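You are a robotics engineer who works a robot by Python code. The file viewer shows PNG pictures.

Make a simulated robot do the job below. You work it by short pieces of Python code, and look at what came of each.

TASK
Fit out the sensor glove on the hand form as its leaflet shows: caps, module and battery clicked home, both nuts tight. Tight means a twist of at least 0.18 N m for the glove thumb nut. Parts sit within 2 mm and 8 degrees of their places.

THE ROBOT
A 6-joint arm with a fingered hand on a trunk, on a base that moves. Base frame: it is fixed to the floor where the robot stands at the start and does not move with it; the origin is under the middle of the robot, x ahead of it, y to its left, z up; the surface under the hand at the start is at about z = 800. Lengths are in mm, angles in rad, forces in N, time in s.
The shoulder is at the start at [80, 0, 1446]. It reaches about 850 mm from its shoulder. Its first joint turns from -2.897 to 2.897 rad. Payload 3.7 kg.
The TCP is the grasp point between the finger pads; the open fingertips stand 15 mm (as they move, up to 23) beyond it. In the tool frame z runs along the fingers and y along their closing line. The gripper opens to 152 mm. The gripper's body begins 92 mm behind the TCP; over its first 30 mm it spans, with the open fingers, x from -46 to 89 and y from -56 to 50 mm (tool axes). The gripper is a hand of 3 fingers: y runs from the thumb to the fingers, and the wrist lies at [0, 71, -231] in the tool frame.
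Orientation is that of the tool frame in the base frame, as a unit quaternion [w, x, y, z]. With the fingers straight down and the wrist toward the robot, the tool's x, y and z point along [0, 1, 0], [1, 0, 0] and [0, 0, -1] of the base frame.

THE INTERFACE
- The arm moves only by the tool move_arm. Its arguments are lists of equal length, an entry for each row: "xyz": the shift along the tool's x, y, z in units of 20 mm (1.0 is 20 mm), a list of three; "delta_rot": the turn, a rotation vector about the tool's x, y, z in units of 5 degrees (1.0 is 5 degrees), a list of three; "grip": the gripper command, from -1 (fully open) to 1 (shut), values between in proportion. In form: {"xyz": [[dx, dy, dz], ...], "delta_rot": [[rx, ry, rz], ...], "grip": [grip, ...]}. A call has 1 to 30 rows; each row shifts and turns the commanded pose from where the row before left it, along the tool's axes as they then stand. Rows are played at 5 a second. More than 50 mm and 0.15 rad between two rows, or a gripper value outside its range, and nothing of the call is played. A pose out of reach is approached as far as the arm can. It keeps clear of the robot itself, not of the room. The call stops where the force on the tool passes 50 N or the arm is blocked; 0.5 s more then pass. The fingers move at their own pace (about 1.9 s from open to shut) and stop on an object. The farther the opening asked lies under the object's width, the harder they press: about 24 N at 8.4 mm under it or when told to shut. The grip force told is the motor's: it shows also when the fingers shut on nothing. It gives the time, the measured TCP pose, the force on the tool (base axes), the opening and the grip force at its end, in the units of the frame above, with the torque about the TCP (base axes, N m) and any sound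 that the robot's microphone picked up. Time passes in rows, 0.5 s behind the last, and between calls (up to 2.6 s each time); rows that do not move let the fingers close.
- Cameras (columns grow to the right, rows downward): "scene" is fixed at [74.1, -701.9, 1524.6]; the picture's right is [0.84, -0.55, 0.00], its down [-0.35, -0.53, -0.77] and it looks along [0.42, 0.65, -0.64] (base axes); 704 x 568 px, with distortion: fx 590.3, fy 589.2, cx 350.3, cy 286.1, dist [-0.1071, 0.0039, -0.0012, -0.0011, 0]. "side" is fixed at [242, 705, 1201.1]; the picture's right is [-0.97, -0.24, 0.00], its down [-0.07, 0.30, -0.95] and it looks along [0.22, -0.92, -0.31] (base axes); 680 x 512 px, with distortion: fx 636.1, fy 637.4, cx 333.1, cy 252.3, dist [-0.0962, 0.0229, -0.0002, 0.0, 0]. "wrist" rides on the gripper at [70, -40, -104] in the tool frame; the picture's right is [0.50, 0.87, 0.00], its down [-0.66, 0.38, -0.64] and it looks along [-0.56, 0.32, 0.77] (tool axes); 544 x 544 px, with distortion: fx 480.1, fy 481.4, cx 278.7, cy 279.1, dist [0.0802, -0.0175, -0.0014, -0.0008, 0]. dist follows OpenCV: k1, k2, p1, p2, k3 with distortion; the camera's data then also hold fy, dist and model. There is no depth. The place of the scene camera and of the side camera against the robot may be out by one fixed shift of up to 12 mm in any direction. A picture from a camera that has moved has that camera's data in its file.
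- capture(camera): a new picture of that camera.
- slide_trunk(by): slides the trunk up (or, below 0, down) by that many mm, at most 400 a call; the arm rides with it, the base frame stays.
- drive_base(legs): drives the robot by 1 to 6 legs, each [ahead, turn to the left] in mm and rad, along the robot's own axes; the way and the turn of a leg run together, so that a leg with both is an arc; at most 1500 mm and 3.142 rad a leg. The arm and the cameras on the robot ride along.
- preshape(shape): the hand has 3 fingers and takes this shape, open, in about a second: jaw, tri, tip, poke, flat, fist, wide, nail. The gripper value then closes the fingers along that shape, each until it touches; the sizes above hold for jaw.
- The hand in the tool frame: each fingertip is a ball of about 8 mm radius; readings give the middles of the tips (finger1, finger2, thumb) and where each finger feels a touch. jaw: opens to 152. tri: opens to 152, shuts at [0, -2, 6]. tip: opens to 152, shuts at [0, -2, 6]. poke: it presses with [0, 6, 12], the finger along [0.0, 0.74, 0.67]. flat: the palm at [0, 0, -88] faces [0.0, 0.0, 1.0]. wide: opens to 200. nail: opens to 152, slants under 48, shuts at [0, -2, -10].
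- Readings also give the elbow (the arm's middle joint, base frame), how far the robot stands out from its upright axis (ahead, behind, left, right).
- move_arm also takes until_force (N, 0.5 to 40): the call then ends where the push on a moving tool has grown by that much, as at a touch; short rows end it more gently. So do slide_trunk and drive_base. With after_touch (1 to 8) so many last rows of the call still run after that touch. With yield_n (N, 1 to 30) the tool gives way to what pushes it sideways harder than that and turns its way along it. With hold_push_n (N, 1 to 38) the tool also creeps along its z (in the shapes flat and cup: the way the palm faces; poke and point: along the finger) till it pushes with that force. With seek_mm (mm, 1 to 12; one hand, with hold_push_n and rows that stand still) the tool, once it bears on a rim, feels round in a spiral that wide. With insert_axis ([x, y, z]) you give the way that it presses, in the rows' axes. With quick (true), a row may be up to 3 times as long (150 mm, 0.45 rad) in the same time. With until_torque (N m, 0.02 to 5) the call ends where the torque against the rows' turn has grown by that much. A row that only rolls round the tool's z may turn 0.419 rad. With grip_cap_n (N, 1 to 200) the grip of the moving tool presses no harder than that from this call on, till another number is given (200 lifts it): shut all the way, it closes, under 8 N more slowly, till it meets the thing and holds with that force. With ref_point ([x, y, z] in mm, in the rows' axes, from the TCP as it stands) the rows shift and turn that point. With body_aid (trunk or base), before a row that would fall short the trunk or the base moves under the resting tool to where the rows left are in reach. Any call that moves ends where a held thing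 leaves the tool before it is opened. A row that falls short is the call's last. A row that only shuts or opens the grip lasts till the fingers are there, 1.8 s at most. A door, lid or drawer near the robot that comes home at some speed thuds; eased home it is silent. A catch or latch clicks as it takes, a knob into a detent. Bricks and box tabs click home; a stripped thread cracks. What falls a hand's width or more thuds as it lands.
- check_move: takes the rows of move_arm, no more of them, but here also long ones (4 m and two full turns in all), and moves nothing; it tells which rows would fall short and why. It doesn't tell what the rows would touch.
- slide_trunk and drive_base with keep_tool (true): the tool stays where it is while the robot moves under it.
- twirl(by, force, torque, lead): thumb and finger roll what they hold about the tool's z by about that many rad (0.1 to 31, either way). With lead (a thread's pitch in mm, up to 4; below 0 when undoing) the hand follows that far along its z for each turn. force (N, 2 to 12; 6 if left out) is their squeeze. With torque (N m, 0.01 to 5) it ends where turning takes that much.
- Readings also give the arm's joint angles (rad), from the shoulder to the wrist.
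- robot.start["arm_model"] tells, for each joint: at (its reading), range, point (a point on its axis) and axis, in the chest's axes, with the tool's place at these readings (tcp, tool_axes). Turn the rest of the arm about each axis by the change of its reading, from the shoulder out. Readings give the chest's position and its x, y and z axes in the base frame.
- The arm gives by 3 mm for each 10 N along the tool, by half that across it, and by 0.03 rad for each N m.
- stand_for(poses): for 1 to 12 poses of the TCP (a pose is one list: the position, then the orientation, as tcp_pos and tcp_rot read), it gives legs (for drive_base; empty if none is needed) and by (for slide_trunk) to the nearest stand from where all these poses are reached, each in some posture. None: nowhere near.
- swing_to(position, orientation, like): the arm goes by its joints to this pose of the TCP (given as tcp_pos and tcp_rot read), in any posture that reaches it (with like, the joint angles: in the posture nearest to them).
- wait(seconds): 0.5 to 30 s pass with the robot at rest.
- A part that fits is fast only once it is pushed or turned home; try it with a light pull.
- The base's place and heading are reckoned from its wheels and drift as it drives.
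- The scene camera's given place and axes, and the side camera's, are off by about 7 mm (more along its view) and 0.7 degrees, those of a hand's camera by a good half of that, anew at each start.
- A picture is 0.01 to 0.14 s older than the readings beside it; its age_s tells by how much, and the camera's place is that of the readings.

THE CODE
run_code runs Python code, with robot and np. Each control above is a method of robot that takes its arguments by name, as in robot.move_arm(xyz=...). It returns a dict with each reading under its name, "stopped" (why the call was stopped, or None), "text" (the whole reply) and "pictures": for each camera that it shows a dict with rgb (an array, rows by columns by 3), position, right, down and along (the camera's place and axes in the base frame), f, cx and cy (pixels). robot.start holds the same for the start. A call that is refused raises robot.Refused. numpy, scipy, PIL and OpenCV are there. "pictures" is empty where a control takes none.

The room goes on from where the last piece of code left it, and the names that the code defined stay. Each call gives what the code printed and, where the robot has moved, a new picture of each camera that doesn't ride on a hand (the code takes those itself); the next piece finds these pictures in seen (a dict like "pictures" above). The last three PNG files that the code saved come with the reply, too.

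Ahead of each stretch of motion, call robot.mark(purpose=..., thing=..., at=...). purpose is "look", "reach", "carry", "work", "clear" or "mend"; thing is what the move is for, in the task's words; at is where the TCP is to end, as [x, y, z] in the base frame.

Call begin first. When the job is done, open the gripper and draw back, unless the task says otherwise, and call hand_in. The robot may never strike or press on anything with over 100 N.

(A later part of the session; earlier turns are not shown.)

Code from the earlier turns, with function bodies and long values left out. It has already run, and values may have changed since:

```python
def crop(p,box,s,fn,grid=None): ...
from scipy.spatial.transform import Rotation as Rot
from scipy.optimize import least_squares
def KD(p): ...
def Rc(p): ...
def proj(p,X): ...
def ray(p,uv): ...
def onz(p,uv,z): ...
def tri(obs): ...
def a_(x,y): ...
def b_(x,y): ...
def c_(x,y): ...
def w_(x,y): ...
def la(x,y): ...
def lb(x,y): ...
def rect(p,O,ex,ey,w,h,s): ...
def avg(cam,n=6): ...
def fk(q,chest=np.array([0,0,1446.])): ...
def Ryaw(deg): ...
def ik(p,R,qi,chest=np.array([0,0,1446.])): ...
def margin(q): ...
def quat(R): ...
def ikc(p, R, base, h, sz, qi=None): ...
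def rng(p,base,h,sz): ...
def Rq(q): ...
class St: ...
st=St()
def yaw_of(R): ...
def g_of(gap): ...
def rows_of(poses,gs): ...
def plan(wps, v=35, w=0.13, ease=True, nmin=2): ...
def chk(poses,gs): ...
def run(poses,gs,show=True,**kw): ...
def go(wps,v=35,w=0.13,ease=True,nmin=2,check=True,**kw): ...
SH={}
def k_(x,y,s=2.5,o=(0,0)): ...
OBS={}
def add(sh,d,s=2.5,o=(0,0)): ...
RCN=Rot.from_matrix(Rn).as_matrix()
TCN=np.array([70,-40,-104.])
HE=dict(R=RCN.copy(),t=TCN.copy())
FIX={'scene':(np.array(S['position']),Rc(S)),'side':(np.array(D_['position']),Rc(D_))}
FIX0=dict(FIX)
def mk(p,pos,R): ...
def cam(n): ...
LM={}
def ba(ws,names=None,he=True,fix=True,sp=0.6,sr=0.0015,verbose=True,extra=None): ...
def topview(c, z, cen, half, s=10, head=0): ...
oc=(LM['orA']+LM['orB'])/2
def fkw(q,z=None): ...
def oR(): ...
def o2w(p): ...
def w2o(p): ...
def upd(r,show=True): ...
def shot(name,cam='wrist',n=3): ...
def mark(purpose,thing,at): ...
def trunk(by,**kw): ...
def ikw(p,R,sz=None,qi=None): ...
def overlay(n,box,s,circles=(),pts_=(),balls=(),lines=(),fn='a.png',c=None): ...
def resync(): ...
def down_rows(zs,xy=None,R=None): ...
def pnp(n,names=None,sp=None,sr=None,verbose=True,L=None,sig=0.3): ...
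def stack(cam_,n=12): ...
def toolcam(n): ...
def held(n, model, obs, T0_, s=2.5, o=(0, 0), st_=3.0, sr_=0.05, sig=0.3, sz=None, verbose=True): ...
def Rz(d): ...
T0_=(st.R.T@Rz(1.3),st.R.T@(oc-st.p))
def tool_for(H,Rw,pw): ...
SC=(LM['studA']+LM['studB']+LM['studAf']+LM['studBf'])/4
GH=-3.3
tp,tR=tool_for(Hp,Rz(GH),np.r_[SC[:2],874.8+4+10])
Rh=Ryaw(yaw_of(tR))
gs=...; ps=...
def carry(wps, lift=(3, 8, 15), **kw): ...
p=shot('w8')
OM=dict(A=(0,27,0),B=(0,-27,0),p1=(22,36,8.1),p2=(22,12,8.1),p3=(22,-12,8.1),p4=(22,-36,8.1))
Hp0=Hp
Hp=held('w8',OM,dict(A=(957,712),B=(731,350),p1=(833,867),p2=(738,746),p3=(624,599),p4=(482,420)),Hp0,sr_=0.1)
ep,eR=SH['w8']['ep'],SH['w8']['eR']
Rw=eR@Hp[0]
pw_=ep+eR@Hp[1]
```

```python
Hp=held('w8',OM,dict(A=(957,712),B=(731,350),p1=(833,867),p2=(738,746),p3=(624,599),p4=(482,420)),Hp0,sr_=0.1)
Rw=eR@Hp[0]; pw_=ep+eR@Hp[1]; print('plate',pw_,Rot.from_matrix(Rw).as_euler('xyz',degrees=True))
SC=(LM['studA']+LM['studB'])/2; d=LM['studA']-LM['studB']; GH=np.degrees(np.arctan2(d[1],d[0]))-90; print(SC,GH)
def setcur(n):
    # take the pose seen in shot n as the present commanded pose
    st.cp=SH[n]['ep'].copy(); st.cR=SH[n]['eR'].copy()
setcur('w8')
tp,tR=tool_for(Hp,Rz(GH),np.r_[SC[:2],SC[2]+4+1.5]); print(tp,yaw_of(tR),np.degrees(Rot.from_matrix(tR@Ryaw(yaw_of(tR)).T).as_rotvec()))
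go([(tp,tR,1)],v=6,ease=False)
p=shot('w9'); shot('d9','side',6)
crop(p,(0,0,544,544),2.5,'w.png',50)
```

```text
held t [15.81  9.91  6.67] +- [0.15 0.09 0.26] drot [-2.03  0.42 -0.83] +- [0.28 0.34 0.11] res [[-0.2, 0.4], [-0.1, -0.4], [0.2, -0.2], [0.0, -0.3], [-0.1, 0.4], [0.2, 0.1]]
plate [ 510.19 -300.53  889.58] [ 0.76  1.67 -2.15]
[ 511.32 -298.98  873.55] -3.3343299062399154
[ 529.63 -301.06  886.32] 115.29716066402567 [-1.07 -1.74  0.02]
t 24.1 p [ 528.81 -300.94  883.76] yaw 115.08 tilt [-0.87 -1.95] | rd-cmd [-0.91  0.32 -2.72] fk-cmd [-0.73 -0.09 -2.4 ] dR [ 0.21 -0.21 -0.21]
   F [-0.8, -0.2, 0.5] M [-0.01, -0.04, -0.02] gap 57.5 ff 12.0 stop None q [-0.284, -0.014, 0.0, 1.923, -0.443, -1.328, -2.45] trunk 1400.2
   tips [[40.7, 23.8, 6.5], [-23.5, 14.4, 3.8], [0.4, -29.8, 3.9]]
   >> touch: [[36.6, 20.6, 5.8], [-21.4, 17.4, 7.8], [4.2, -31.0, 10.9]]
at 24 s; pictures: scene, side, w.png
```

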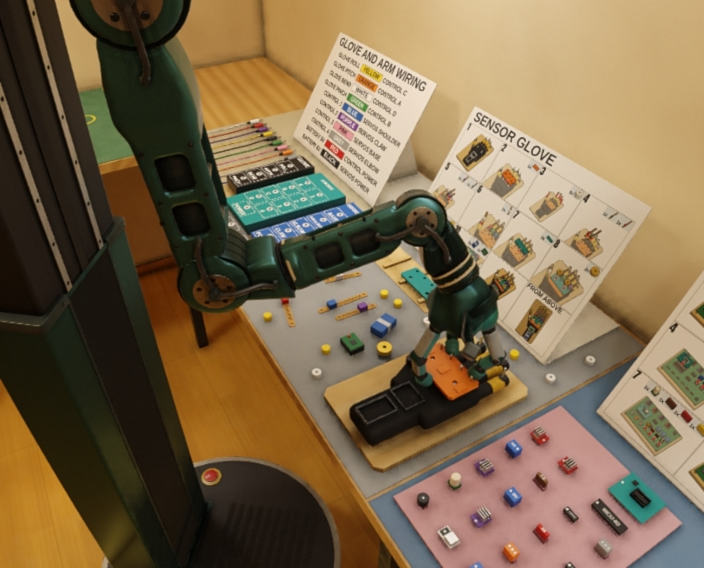

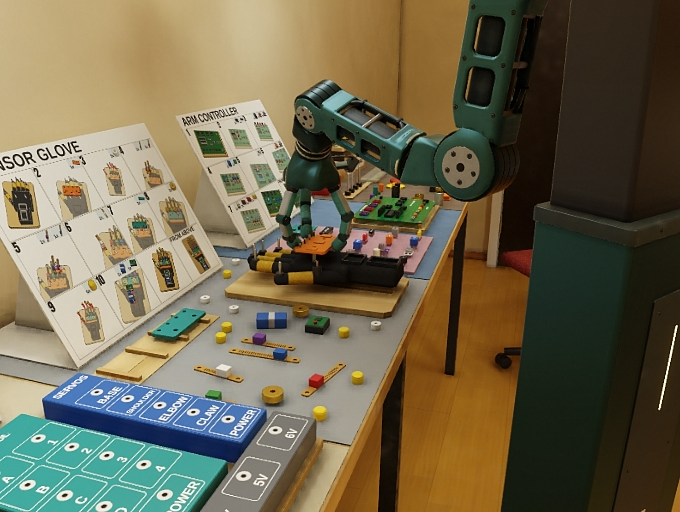

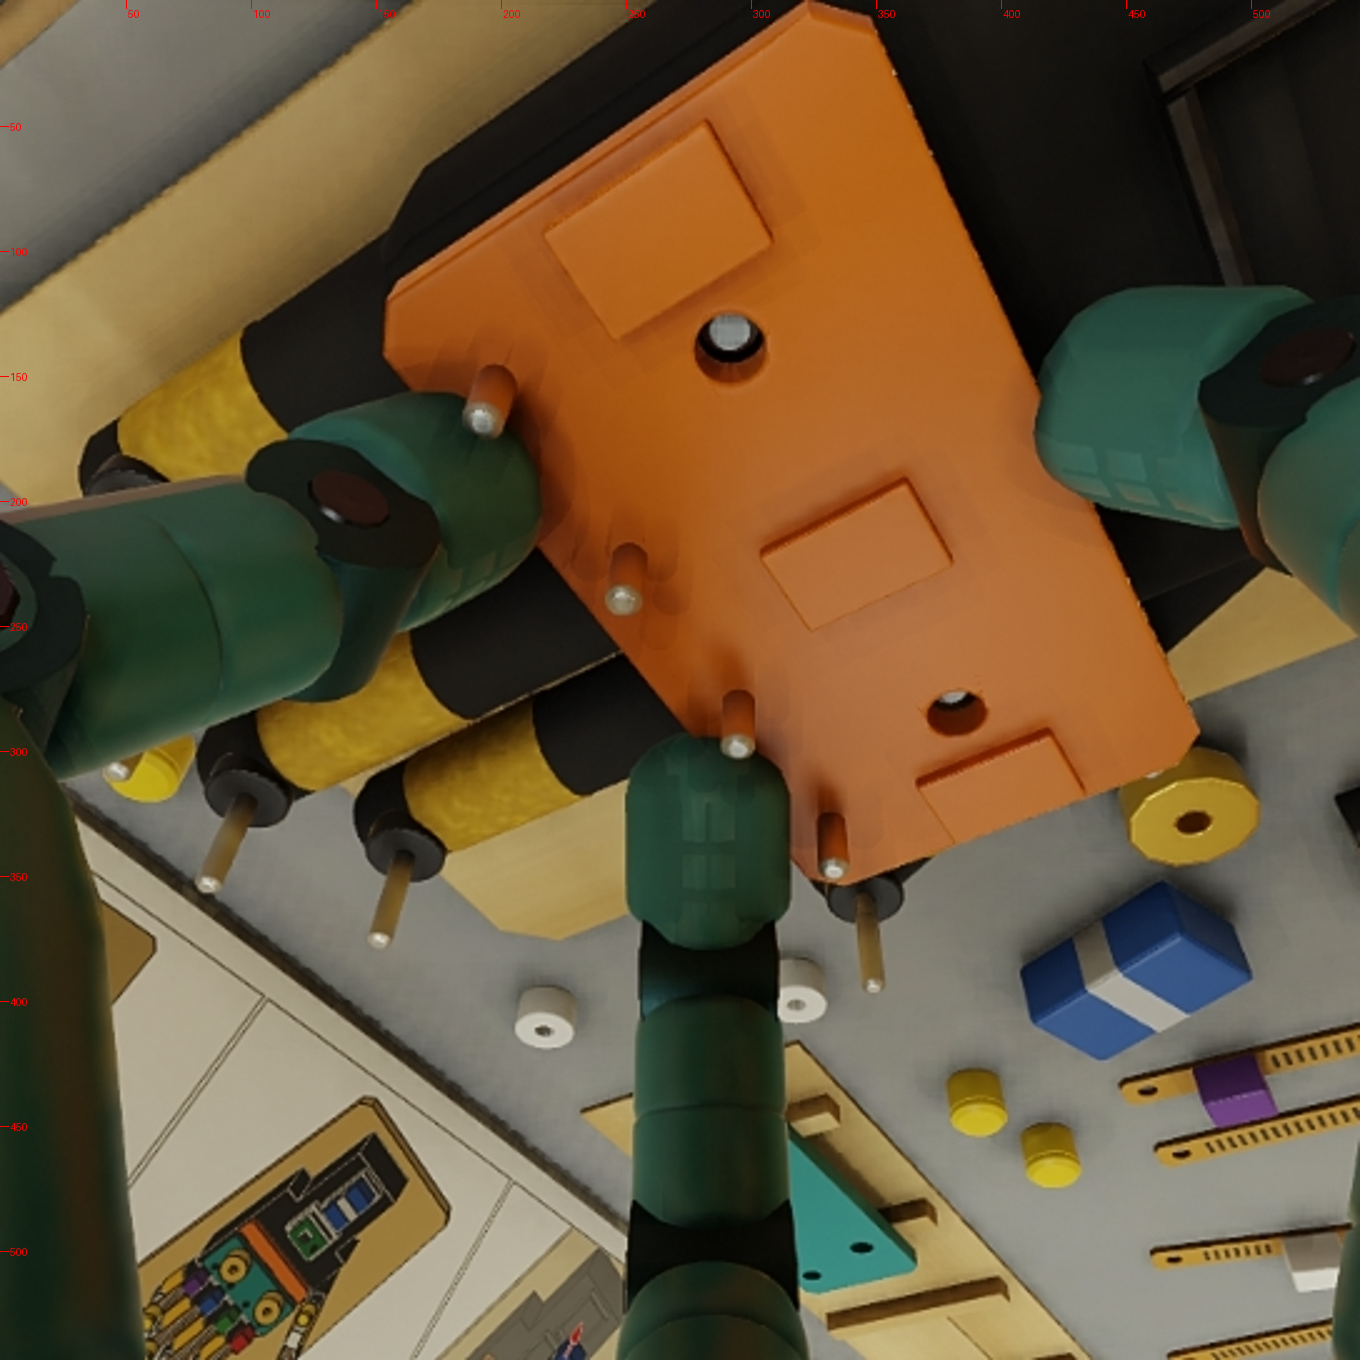

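```python
add('w9',dict(f1=(380,939),f2=(208,884),thumbtip=(873,985),f1f=(405,853),f2f=(248,797),thumbtipf=(866,898),sp2=(544,1030),sp1=(797,1005),nut1=(1193,822),purR=(1146,1090),blueR=(1181,1153),whR=(1174,1259),tealA=(861,1247),teal1=(811,1275),cap2=(977,1118),cap1=(1053,1170),mat3=(582,1111),mat1=(799,1041),lf4=(267,996),lf3=(513,1180),studB=(731,331),f3=(118,768)))
pnp('w9'); c=cam('w9')
print('pocket corner',onz(c,k_(1148,62),857),onz(c,k_(1205,285),857))
setcur('w9')
z0=st.cp[2]
zs=list(np.arange(z0-2,864,-2.0))
ps=down_rows(zs); ps.append((ps[-1][0]+[0,0,0.8],st.cR))
r=run(ps,[1]*len(ps),until_force=3,after_touch=1)
p=shot('w10'); shot('d10','side',6)
crop(p,(0,0,544,544),2.5,'w.png',50)
crop(SH['d10'],(270,210,370,290),12,'b.png')
```

```text
w9 pose [ 529.64 -300.87  884.99] yaw 115.16 d [0.83 0.07 1.23] [-0.08  0.02  0.09] | ep-cmd [ 0.01  0.19 -1.33] rms 0.39 [('lf4', [-0.7, 0.7]), ('f1f', [0.3, -1.0])]
pocket corner [ 465.82 -319.    857.  ] [ 468.76 -294.78  857.  ]
t 27.1 p [ 530.23 -301.01  869.56] yaw 114.96 tilt [-0.76 -1.92] | rd-cmd [ 0.67 -0.19  3.41] fk-cmd [ 0.5  -0.08  4.13] dR [ 0.19  0.01 -0.2 ]
   F [-1.6, 0.9, -0.1] M [0.03, 0.01, -0.02] gap 57.5 ff 11.8 stop None q [-0.286, -0.017, 0.0, 1.873, -0.45, -1.283, -2.424] trunk 1400.2
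   tips [[40.7, 23.8, 6.5], [-22.9, 14.2, 3.9], [0.4, -29.8, 3.9]]
   >> touch: [[36.7, 21.5, 5.7], [-22.2, 17.5, 7.4], [3.7, -31.0, 10.9]]
   >> a touch in row 10; it went on from row 11
at 27 s; pictures: scene, side, w.png, b.png
```

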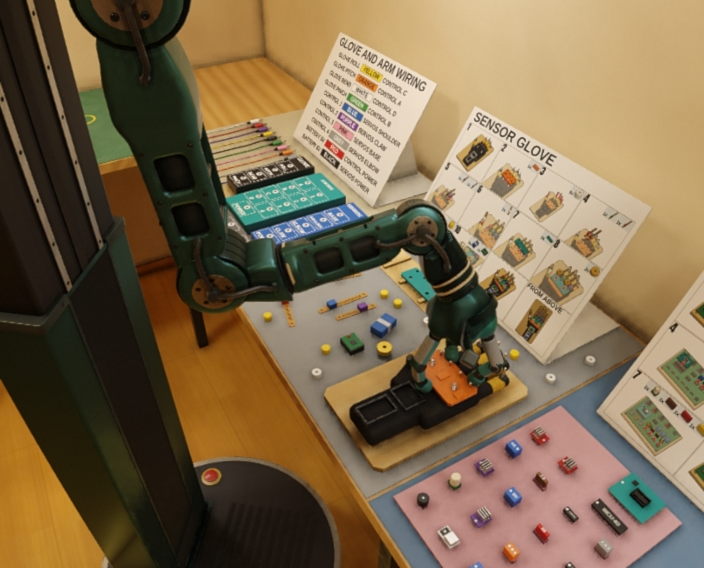

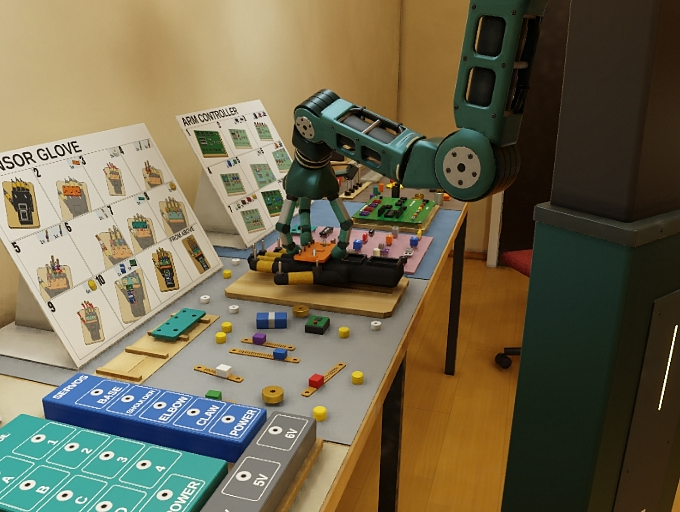

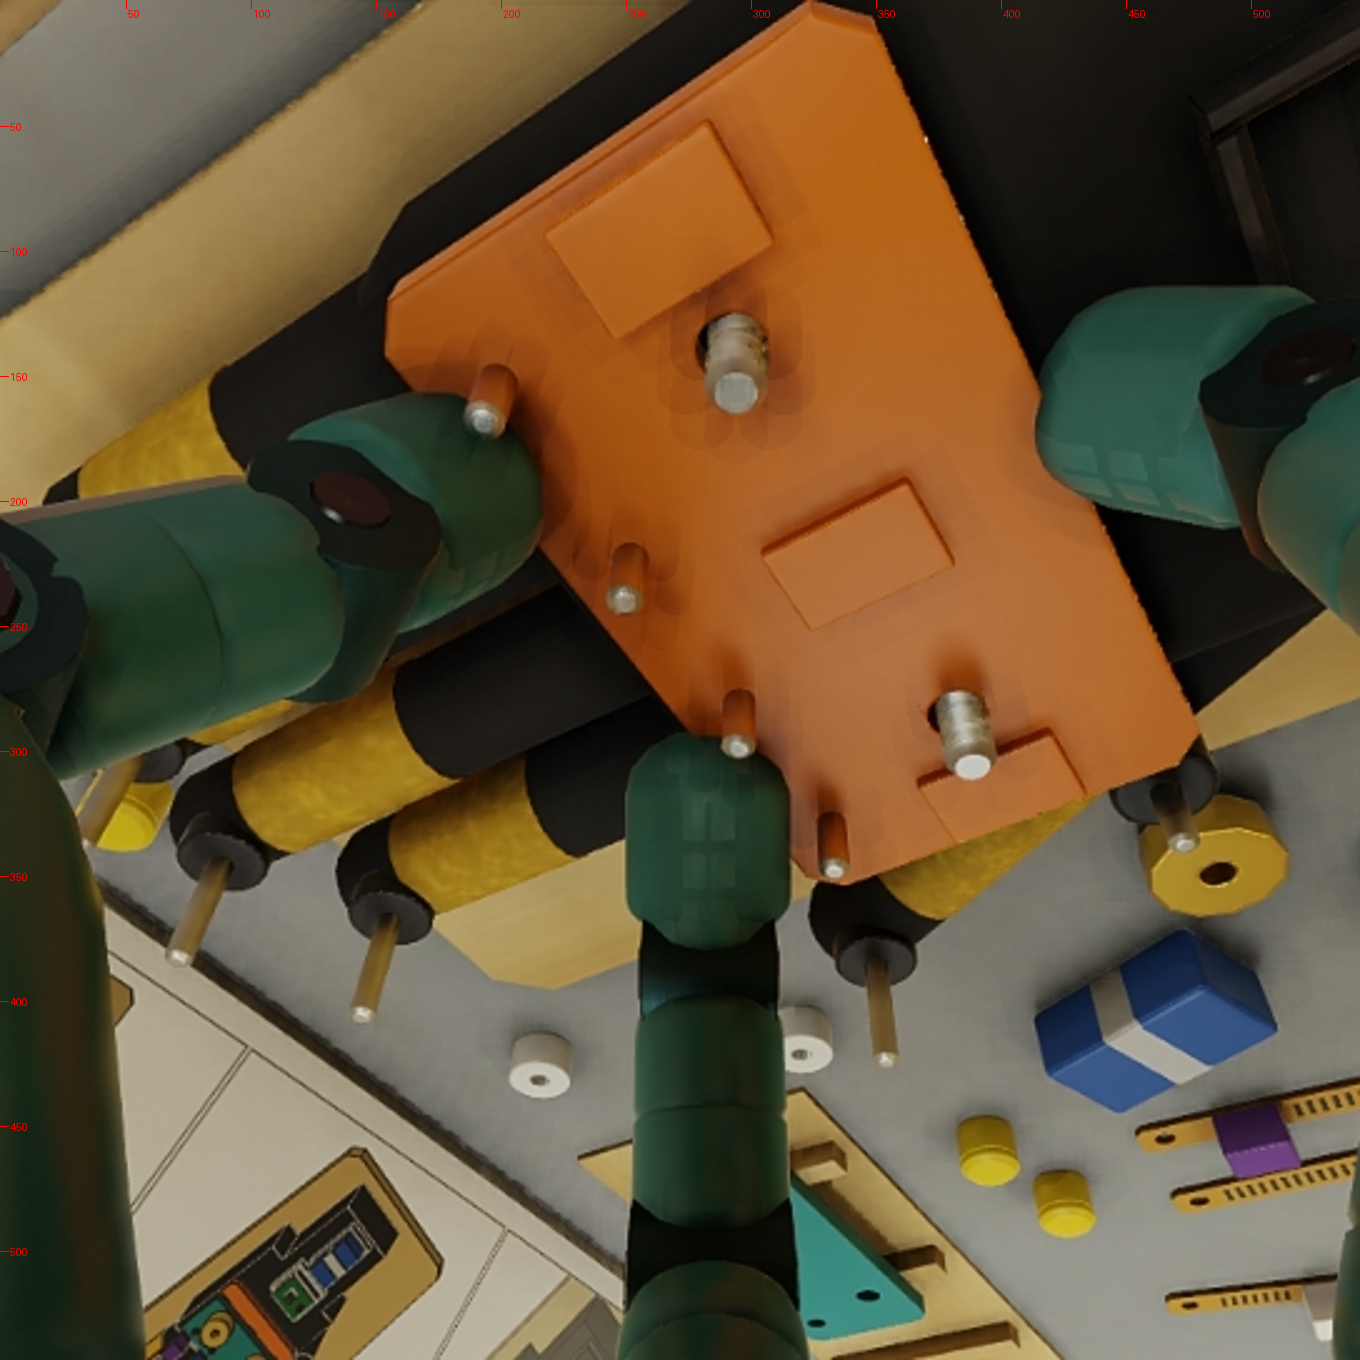

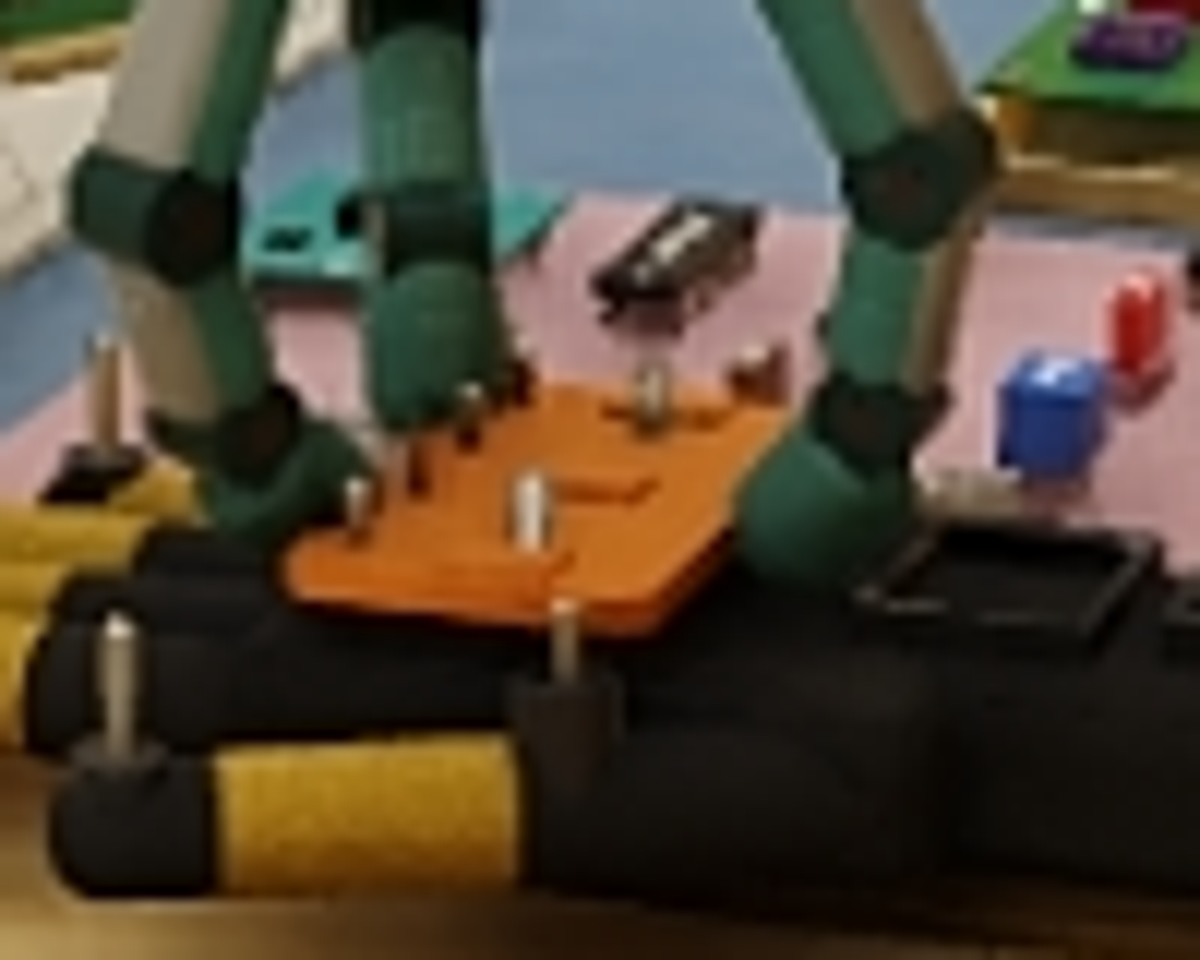

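```python
def run(poses,gs,show=True,**kw):
    r=None
    for i in range(0,len(poses),30):
        r=robot.move_arm(**rows_of(poses[i:i+30],gs[i:i+30]),**kw)
        st.cp,st.cR=poses[i:i+30][-1][0].copy(),poses[i:i+30][-1][1].copy(); st.g=float(gs[i:i+30][-1])
        upd(r,show and (i+30>=len(poses) or r['stopped'] is not None))
        if r['stopped'] is not None or 'a touch in row' in r['text'] or np.linalg.norm(st.p-st.cp)>4.5 or 'hold_push_n' in kw:
            print('   (resync)'); st.cp=st.p.copy()
            if np.linalg.norm(Rot.from_matrix(st.R@st.cR.T).as_rotvec())>0.015: st.cR=st.R.copy()
            break
    return r
add('w10',dict(f1=(362,1014),f2=(178,957),thumbtip=(886,1059),thumbbase=(1184,842),f1f=(391,911),f2f=(221,860),thumbtipf=(876,958),sp2=(540,1080),sp1=(800,1054),nut1=(1218,873),purR=(1164,1138),blueR=(1200,1201),whR=(1190,1305),tealA=(868,1295),teal1=(816,1323),cap2=(989,1166),cap1=(1066,1219),mat3=(579,1158),mat1=(804,1090),lf4=(250,1047),lf3=(507,1227),studB=(736,391),studA=(973,766)))
pnp('w10'); setcur('w10')
mark('clear','orange base plate',[528,-298,905])
p0=st.cp.copy(); R0=st.cR.copy()
ps=[(p0,R0),(p0,R0),(p0+[0,0,3],R0),(p0+[0,0,10],R0),(p0+[0,1,22],Ryaw(114)),(p0+[2,3,32],Ryaw(112)),(p0+[3,4,36],Ryaw(111))]
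r=run(ps,[-0.1]*len(ps),grip_cap_n=12)
p=shot('w11'); shot('d11','side',6); shot('s11','scene',6)
crop(p,(0,0,544,544),2.5,'w.png',50)
crop(SH['d11'],(270,210,370,290),12,'b.png')
```

```text
w10 pose [ 530.43 -300.96  870.73] yaw 115.12 d [0.2  0.05 1.17] [-0.15  0.02  0.15] | ep-cmd [ 0.79 -0.09  4.94] rms 0.51 [('sp1', [0.9, -0.3]), ('sp2', [-0.1, -1.0]), ('f1', [0.3, -0.9]), ('studA', [0.2, -1.1]), ('mat3', [-0.9, -0.3]), ('lf3', [-0.3, 0.9]), ('studB', [-0.3, 1.4]), ('thumbtipf', [-0.0, 1.1])]
t 29.6 p [ 532.   -295.82  905.87] yaw 110.87 tilt [-0.11 -0.02] | rd-cmd [-1.93  1.18 -0.53] fk-cmd [-0.92  1.1  -1.18] dR [-0.11 -0.02 -0.13]
   F [-0.8, -0.1, 0.3] M [-0.01, 0.01, 0.0] gap 84.4 ff 0.1 stop None q [-0.319, 0.04, 0.0, 1.953, -0.489, -1.48, -2.414] trunk 1400.2
   tips [[44.6, 25.3, 7.1], [-44.1, 24.9, 6.1], [-0.6, -50.3, 5.4]]
at 30 s; pictures: scene, side, w.png, b.png
```

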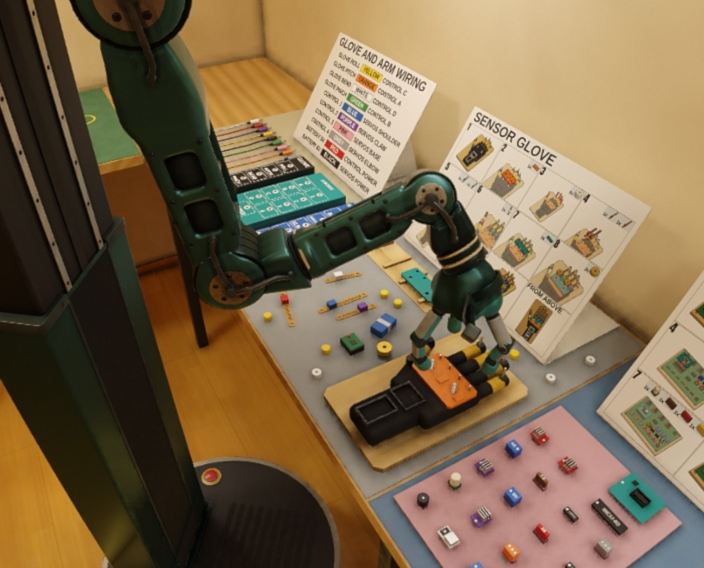

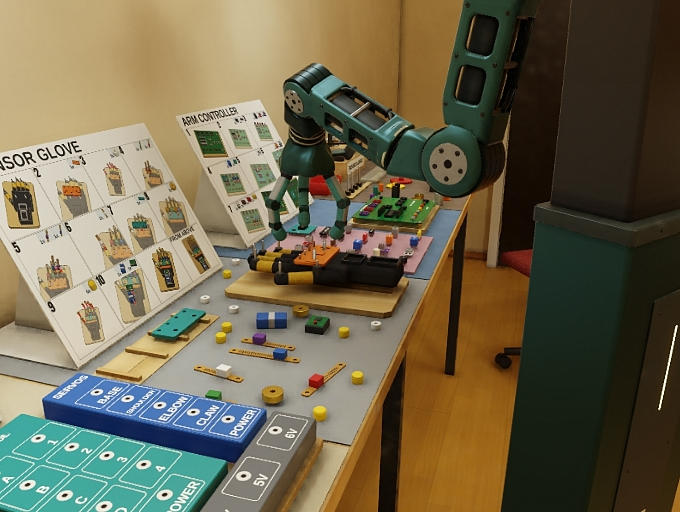

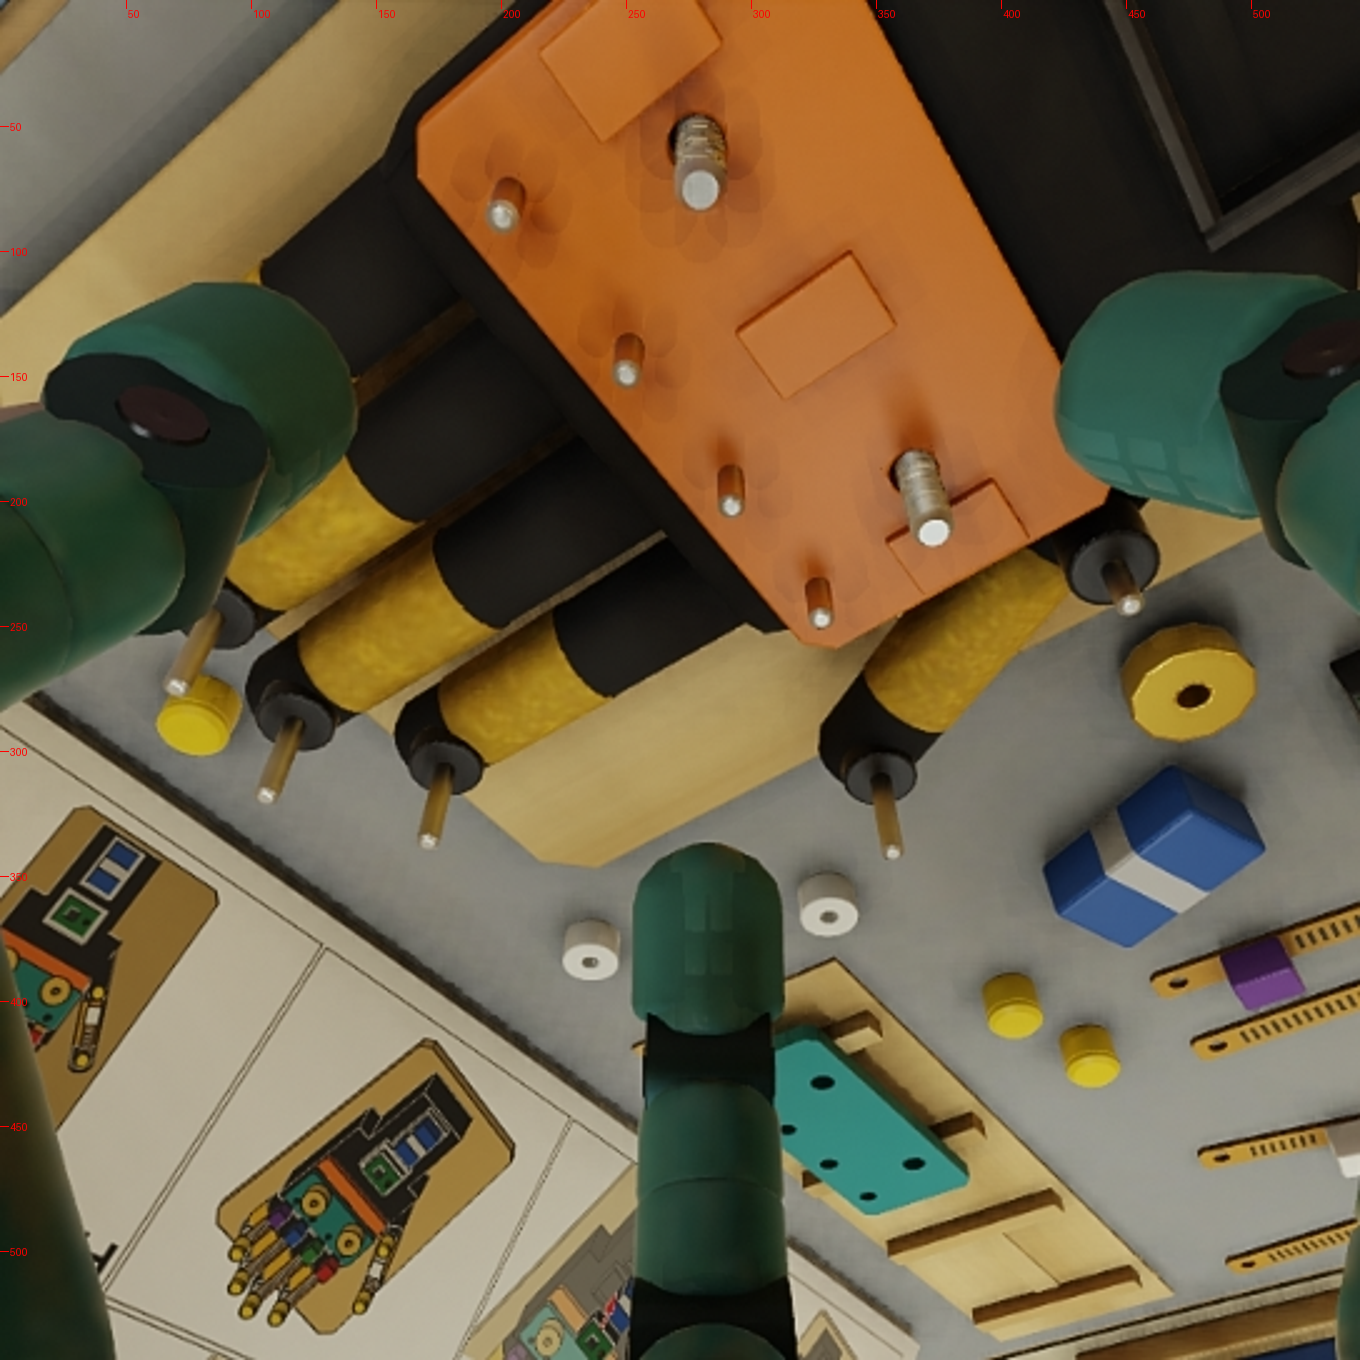

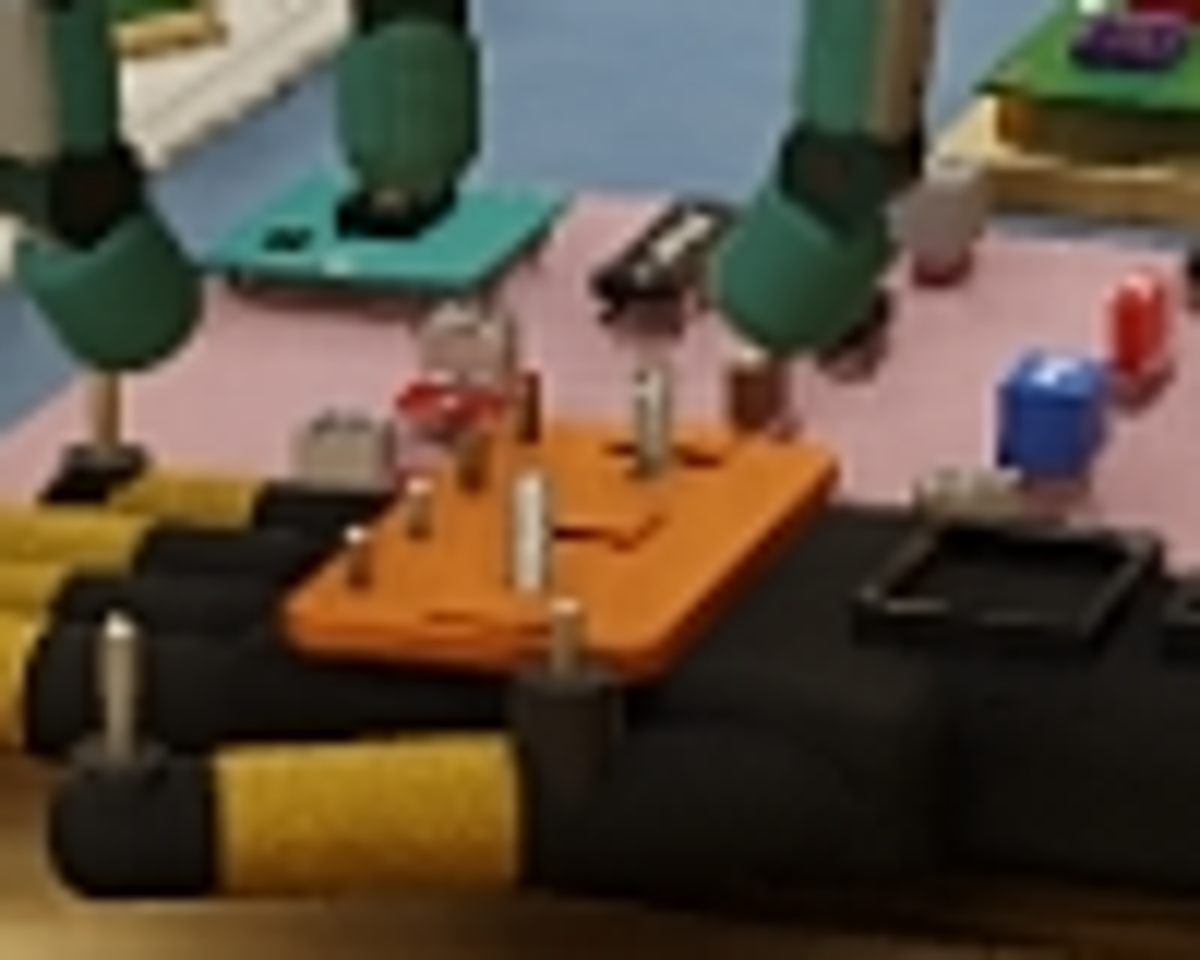

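```python
add('w11',dict(f1=(428,840),f2=(267,795),f3=(177,686),thumbtip=(892,852),thumbbase=(1130,604),f1f=(446,767),f2f=(298,722),thumbtipf=(881,776),thumbbasef=(1114,565),sp2=(590,962),sp1=(829,916),nut1=(1193,696),purR=(1178,982),blueR=(1217,1045),whR=(1221,1157),grR=(1248,1264),
 tealA=(914,1163),tealB=(822,1082),teal1=(868,1196),teal2=(829,1163),teal3=(788,1129),cap2=(1014,1020),cap1=(1092,1071),cap6=(193,729),mat1=(835,958),mat2=(1173,1297),lf4=(326,948),lf3=(572,1120),studB=(700,188),studA=(933,531),
 gp1=(821,617),gp2=(731,505),gp3=(626,373),gp4=(502,215)))
from scipy.sparse import lil_matrix
WI0={k:SH['w0'][k] for k in ('f','fy','cx','cy')}
WI=dict(WI0)
def cam(n):
    p=SH[n]
    if p['cam']=='wrist':
        tp,tR=p.get('ep',p['pp']),p.get('eR',p['pR'])
        q=mk(p,tp+tR@HE['t'],tR@HE['R']); q.update(WI); return q
    return mk(p,*FIX[p['cam']])
def toolcam(n):
    q=mk(SH[n],HE['t'],HE['R']); q.update(WI); return q
PRE=('w0','w1','w2')
VERT=[('f1','f1f'),('f2','f2f'),('f3','f3f'),('f4','f4f'),('thumbtip','thumbtipf'),('thumbbase','thumbbasef'),('studA','studAf'),('studB','studBf')]
LEVEL=[(['f1','f2','f3','f4','thumbtip','thumbbase'],None),(['f1f','f2f','f3f','f4f','thumbtipf'],None),(['studA','studB'],None),(['blueL','blueR','purL','purR','whL','whR','redA','redB','grR'],None),
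       (['sp1','sp2','sp3','sp4'],None),(['cap1','cap2','cap3','cap4','cap5','cap6'],None),(['tealA','tealB','teal1','teal2','teal3','teal4','orA','orB'],None),(['gp1','gp2','gp3','gp4'],None)]
def ba(ws,names=None,intr=0.0,verbose=True,sigw=0.3):
    use=lambda s:(s in ws or SH[s]['cam']!='wrist')
    names=[k for k in (names or OBS) if sum(use(s) for s in OBS[k])>=2]
    X0=np.array([LM[k] if k in LM else tri([(cam(s),uv) for s,uv in OBS[k].items() if use(s)])[0] for k in names])
    shots=sorted({s for k in names for s in OBS[k] if use(s)})
    I={s:([i for i,k in enumerate(names) if s in OBS[k]]) for s in shots}
    U={s:np.array([OBS[names[i]][s] for i in I[s]]) for s in shots}
    ix={k:i for i,k in enumerate(names)}; nw=len(ws); NG=24; c0=np.array([580,-150,0.])
    def unpack(x):
        HE['t']=TCN+x[0:3];HE['R']=RCN@Rot.from_rotvec(x[3:6]/200).as_matrix()
        for j,c in enumerate(['scene','side']):
            FIX[c]=(FIX0[c][0]+x[6+6*j:9+6*j],Rot.from_rotvec(x[9+6*j:12+6*j]/200).as_matrix()@FIX0[c][1])
        WI.update(f=WI0['f']+x[18],fy=WI0['fy']+x[18],cx=WI0['cx']+x[19],cy=WI0['cy']+x[20])
        Ro=Rot.from_rotvec([0,0,x[23]/200]).as_matrix()
        for j,s in enumerate(ws):
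            d=x[NG+6*j:NG+6+6*j]; pp,pR=SH[s]['pp'],SH[s]['pR']
            if s not in PRE and s!='w3': pp=Ro@(pp-c0)+c0+[x[21],x[22],0]; pR=Ro@pR
            SH[s]['ep']=pp+d[:3]; SH[s]['eR']=Rot.from_rotvec(d[3:]/200).as_matrix()@pR
        return x[NG+6*nw:].reshape(-1,3)
    def f(x):
        X=unpack(x); r=[x[0:3]/np.array([3,3,1.]),x[3:6]/200/0.006,x[18:21]/(intr+1e-3),x[21:23]/2,[x[23]/200/0.004]]
        for j in range(2): r+=[x[6+6*j:9+6*j]/9,x[9+6*j:12+6*j]/200/0.012]
        for j,s in enumerate(ws): r+=[x[NG+6*j:NG+3+6*j]/(5 if s=='w3' else 0.6),x[NG+3+6*j:NG+6+6*j]/200/(0.01 if s=='w3' else 0.002)]
        for s in shots:
            e=(proj(cam(s),X[I[s]])-U[s]).ravel()/sigw
            r.append(np.sign(e)*np.sqrt(2*4*(np.sqrt(1+e*e/4)-1)))
        for a,b in VERT:
            if a in ix and b in ix: r.append((X[ix[a],:2]-X[ix[b],:2])/0.05)
        for grp,_ in LEVEL:
            z=np.array([X[ix[k],2] for k in grp if k in ix])
            if len(z)>1: r.append((z-z.mean())/0.1)
        return np.concatenate(r)
    x0=np.r_[np.zeros(NG+6*nw),X0.ravel()]
    res=least_squares(f,x0,method='lm',max_nfev=12*len(x0))
    X=unpack(res.x); LM.update(dict(zip(names,X)))
    sd=np.sqrt(np.diag(np.linalg.inv(res.jac.T@res.jac)))
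    if verbose:
        print('cost',res.cost,len(res.fun)-len(x0))
        print('HE t',HE['t'],'+-',sd[:3],'rot',np.degrees(res.x[3:6]/200),'+-',np.degrees(sd[3:6]/200),'intr',res.x[18:21],'+-',sd[18:21],'odo',res.x[21:23],np.degrees(res.x[23]/200))
        for j,c in enumerate(['scene','side']): print(c,res.x[6+6*j:9+6*j],np.degrees(res.x[9+6*j:12+6*j]/200))
        for j,s in enumerate(ws): print(s,SH[s]['ep'],res.x[NG+6*j:NG+3+6*j],np.degrees(res.x[NG+3+6*j:NG+6+6*j]/200))
        for s in shots:
            e=proj(cam(s),X[I[s]])-U[s]; print(s,'rms %.2f'%np.sqrt((e**2).mean()),[(names[i],e[j].round(1).tolist()) for j,i in enumerate(I[s]) if np.linalg.norm(e[j])>0.9])
    return res
import time; t0=time.time()
WS=['w0','w1','w2','w3','w4','w5','w8','w9','w10','w11']
res=ba(WS,intr=4.0); print(time.time()-t0)
for k in ['thumbtip','thumbtipf','thumbbase','thumbbasef','f1','f1f','f2','f3','f4','studA','studAf','studB','sp1','sp2','sp3','sp4','cap1','blueR','tealA','nut1']: print(k,LM[k])
```

```text
cost 182.10184554197693 476
HE t [  70.78  -41.75 -104.26] +- [0.69 0.59 0.99] rot [ 0.02 -0.13  0.28] +- [0.14 0.08 0.08] intr [ 2.32 -0.6   0.15] +- [1.52 0.53 1.16] odo [0.86 0.13] 0.20681984060621744
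scene [  3.98  -4.05 -12.22] [-0.52 -0.23 -0.04]
side [ 5.38  2.74 -3.54] [-0.2   0.55 -0.05]
w0 [536.38 -40.08 923.08] [ 0.28  0.02 -0.12] [ 0.13  0.16 -0.04]
w1 [550.07 -20.42 929.35] [-0.53 -0.22 -0.45] [0.05 0.06 0.01]
w2 [592.58  24.27 900.14] [ 0.08  0.27 -0.26] [0.04 0.04 0.01]
w3 [587.69  21.42 899.55] [ 3.29 -6.08 -0.65] [ 0.01 -0.12 -0.91]
w4 [685.37  56.   840.94] [-0.22 -0.25 -0.09] [ 0.02 -0.03 -0.  ]
w5 [687.37  57.58 818.4 ] [ 0.18  0.3  -0.16] [ 0.05 -0.07  0.  ]
w8 [ 529.69 -302.27  895.16] [ 0.14 -0.17  0.43] [0.12 0.04 0.04]
w9 [ 530.14 -300.97  883.95] [-0.08  0.03  0.19] [ 0.04 -0.08 -0.03]
w10 [ 531.05 -300.9   869.7 ] [-0.58  0.16  0.14] [-0.02 -0.    0.03]
w11 [ 534.03 -295.92  906.28] [ 0.64 -0.06  0.41] [-0. -0. -0.]
d0 rms 0.19 []
s0 rms 0.18 []
w0 rms 0.33 [('mat3', [-1.1, -0.2]), ('lf4', [-1.0, -0.4]), ('f2f', [0.1, -1.0])]
w1 rms 0.27 []
w10 rms 0.36 [('f1f', [-0.1, 1.4])]
w11 rms 0.29 [('mat2', [0.6, -0.8]), ('f2f', [-0.9, -0.2])]
w2 rms 0.15 []
w3 rms 0.13 []
w4 rms 0.10 []
w5 rms 0.18 []
w8 rms 0.22 []
w9 rms 0.24 []
19.385319471359253
thumbtip [ 556.11 -215.64  863.4 ]
thumbtipf [ 556.07 -215.64  844.36]
thumbbase [ 499.61 -238.42  863.39]
thumbbasef [ 499.57 -238.42  853.54]
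f1 [ 617.78 -269.49  863.38]
f1f [ 617.8 -269.5  844.3]
f2 [ 630.4  -294.21  863.43]
f3 [ 621.65 -317.98  863.37]
f4 [ 599.3  -340.47  863.39]
studA [ 513.55 -272.2   870.92]
studAf [ 513.56 -272.2   849.12]
studB [ 510.2  -326.13  870.98]
sp1 [ 611.06 -148.82  805.96]
sp2 [ 671.53 -174.38  806.01]
sp3 [ 385.14 -147.49  805.98]
sp4 [ 693.86 -362.59  805.99]
cap1 [590.01 -47.44 807.35]
blueR [560.24 -23.37 798.79]
tealA [656.1  -40.33 810.11]
nut1 [ 506.44 -163.52  809.68]
at 30 s; pictures: none, as the robot has not moved
```

```python
import inspect
ZFIX={'mat1':(801.3,0.3),'mat2':(801.3,0.3)}
def ba(ws,names=None,intr=0.0,verbose=True,sigw=0.3):
    use=lambda s:(s in ws or SH[s]['cam']!='wrist')
    names=[k for k in (names or OBS) if sum(use(s) for s in OBS[k])>=2]
    X0=np.array([LM[k] if k in LM else tri([(cam(s),uv) for s,uv in OBS[k].items() if use(s)])[0] for k in names])
    shots=sorted({s for k in names for s in OBS[k] if use(s)})
    I={s:([i for i,k in enumerate(names) if s in OBS[k]]) for s in shots}
    U={s:np.array([OBS[names[i]][s] for i in I[s]]) for s in shots}
    ix={k:i for i,k in enumerate(names)}; nw=len(ws); NG=24; c0=np.array([580,-150,0.])
    def unpack(x):
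        HE['t']=TCN+x[0:3];HE['R']=RCN@Rot.from_rotvec(x[3:6]/200).as_matrix()
        for j,c in enumerate(['scene','side']):
            FIX[c]=(FIX0[c][0]+x[6+6*j:9+6*j],Rot.from_rotvec(x[9+6*j:12+6*j]/200).as_matrix()@FIX0[c][1])
        WI.update(f=WI0['f']+x[18],fy=WI0['fy']+x[18],cx=WI0['cx']+x[19],cy=WI0['cy']+x[20])
        Ro=Rot.from_rotvec([0,0,x[23]/200]).as_matrix()
        for j,s in enumerate(ws):
            d=x[NG+6*j:NG+6+6*j]; pp,pR=SH[s]['pp'],SH[s]['pR']
            if s not in PRE and s!='w3': pp=Ro@(pp-c0)+c0+[x[21],x[22],0]; pR=Ro@pR
            SH[s]['ep']=pp+d[:3]; SH[s]['eR']=Rot.from_rotvec(d[3:]/200).as_matrix()@pR
        return x[NG+6*nw:].reshape(-1,3)
    def f(x):
        X=unpack(x); r=[x[0:3]/3,x[3:6]/200/0.006,x[18:21]/(intr+1e-3),x[21:23]/2,[x[23]/200/0.004]]
        for j in range(2): r+=[x[6+6*j:9+6*j]/9,x[9+6*j:12+6*j]/200/0.012]
        for j,s in enumerate(ws): r+=[x[NG+6*j:NG+3+6*j]/(5 if s=='w3' else 0.6),x[NG+3+6*j:NG+6+6*j]/200/(0.01 if s=='w3' else 0.002)]
        for s in shots:
            e=(proj(cam(s),X[I[s]])-U[s]).ravel()/sigw
            r.append(np.sign(e)*np.sqrt(2*4*(np.sqrt(1+e*e/4)-1)))
        for a,b in VERT:
            if a in ix and b in ix: r.append((X[ix[a],:2]-X[ix[b],:2])/0.05)
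        for grp,_ in LEVEL:
            z=np.array([X[ix[k],2] for k in grp if k in ix])
            if len(z)>1: r.append((z-z.mean())/0.1)
        r.append([(X[ix[k],2]-v[0])/v[1] for k,v in ZFIX.items() if k in ix])
        return np.concatenate(r)
    x0=np.r_[np.zeros(NG+6*nw),X0.ravel()]
    res=least_squares(f,x0,method='lm',max_nfev=12*len(x0))
    X=unpack(res.x); LM.update(dict(zip(names,X)))
    sd=np.sqrt(np.diag(np.linalg.inv(res.jac.T@res.jac)))
    if verbose:
        print('cost',res.cost,len(res.fun)-len(x0))
        print('HE t',HE['t'],'+-',sd[:3],'rot',np.degrees(res.x[3:6]/200),'+-',np.degrees(sd[3:6]/200),'intr',res.x[18:21],'+-',sd[18:21],'odo',res.x[21:23],np.degrees(res.x[23]/200))
        for j,c in enumerate(['scene','side']): print(c,res.x[6+6*j:9+6*j],np.degrees(res.x[9+6*j:12+6*j]/200))
        for j,s in enumerate(ws): print(s,SH[s]['ep'],res.x[NG+6*j:NG+3+6*j],np.degrees(res.x[NG+3+6*j:NG+6+6*j]/200))
        for s in shots:
            e=proj(cam(s),X[I[s]])-U[s]; print(s,'rms %.2f'%np.sqrt((e**2).mean()),[(names[i],e[j].round(1).tolist()) for j,i in enumerate(I[s]) if np.linalg.norm(e[j])>0.9])
    return res
res=ba(WS,intr=0.5)
for k in ['thumbtip','thumbtipf','thumbbase','thumbbasef','f1','f1f','f2','f3','f4','studA','studAf','studB','gp1','gp2','gp3','gp4','sp1','sp2','sp3','sp4','cap1','blueR','tealA','nut1','mat1']: print(k,LM.get(k))
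# part sizes: overlay circles
overlay('w1',(30,150,270,330),6,circles=[(LM['sp1'],8),(LM['sp1'],2.2),(LM['sp2'],8),(LM['sp2']-[0,0,8],8),(LM['cap1'],5.5),(LM['cap1']-[0,0,10],6.5),(LM['cap2']-[0,0,1],6.5)],fn='a.png')
```

```text
cost 185.2768151458173 478
HE t [  70.2   -41.28 -106.49] +- [0.54 0.53 0.46] rot [ 0.12 -0.13  0.28] +- [0.07 0.08 0.08] intr [ 0.41 -0.27 -0.35] +- [0.45 0.37 0.42] odo [ 0.79 -0.04] 0.18093392031334102
scene [ 3.48 -3.8  -9.1 ] [-0.54 -0.23 -0.07]
side [ 5.52  3.25 -0.68] [-0.21  0.56 -0.07]
w0 [536.36 -40.11 923.01] [ 0.26 -0.01 -0.19] [ 0.14  0.14 -0.04]
w1 [550.1  -20.37 929.25] [-0.5  -0.17 -0.55] [0.04 0.05 0.01]
w2 [592.59  24.28 900.1 ] [ 0.09  0.28 -0.3 ] [0.05 0.05 0.01]
w3 [587.74  21.42 899.5 ] [ 3.34 -6.08 -0.7 ] [ 0.02 -0.1  -0.9 ]
w4 [685.38  55.82 840.98] [-0.23 -0.22 -0.05] [ 0.03 -0.04 -0.01]
w5 [687.38  57.33 818.48] [ 0.16  0.27 -0.09] [ 0.04 -0.09 -0.  ]
w8 [ 529.53 -302.38  895.16] [ 0.12 -0.14  0.43] [0.11 0.05 0.04]
w9 [ 530.05 -301.15  883.99] [-0.03 -0.01  0.24] [ 0.03 -0.07 -0.03]
w10 [ 530.94 -301.11  869.79] [-0.56  0.09  0.23] [-0.04  0.01  0.03]
w11 [ 533.87 -296.    906.25] [0.61 0.   0.38] [-0.01 -0.   -0.01]
d0 rms 0.19 []
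s0 rms 0.19 []
w0 rms 0.34 [('mat3', [-1.1, -0.1]), ('lf4', [-1.0, -0.4]), ('f2f', [0.1, -1.0])]
w1 rms 0.28 [('lf1', [-0.7, -0.7])]
w10 rms 0.36 [('f1f', [-0.1, 1.4])]
w11 rms 0.30 [('mat2', [0.5, -1.0])]
w2 rms 0.15 []
w3 rms 0.13 []
w4 rms 0.11 []
w5 rms 0.19 []
w8 rms 0.22 []
w9 rms 0.24 []
thumbtip [ 556.05 -215.69  866.13]
thumbtipf [ 556.01 -215.69  847.1 ]
thumbbase [ 499.56 -238.41  866.12]
thumbbasef [ 499.52 -238.41  856.28]
f1 [ 617.69 -269.55  866.11]
f1f [ 617.71 -269.57  847.04]
f2 [ 630.29 -294.26  866.15]
f3 [ 621.52 -318.    866.1 ]
f4 [ 599.18 -340.54  866.12]
studA [ 513.49 -272.16  873.67]
studAf [ 513.5  -272.17  851.88]
studB [ 510.12 -326.02  873.74]
gp1 None
gp2 None
gp3 None
gp4 None
sp1 [ 611.06 -148.9   808.67]
sp2 [ 671.58 -174.52  808.72]
sp3 [ 385.03 -147.43  808.69]
sp4 [ 693.82 -362.72  808.7 ]
cap1 [590.03 -47.46 810.06]
blueR [560.23 -23.38 801.51]
tealA [656.19 -40.36 812.78]
nut1 [ 506.35 -163.56  812.42]
mat1 [ 625.01 -125.2   801.03]
at 30 s; pictures: a.png
```

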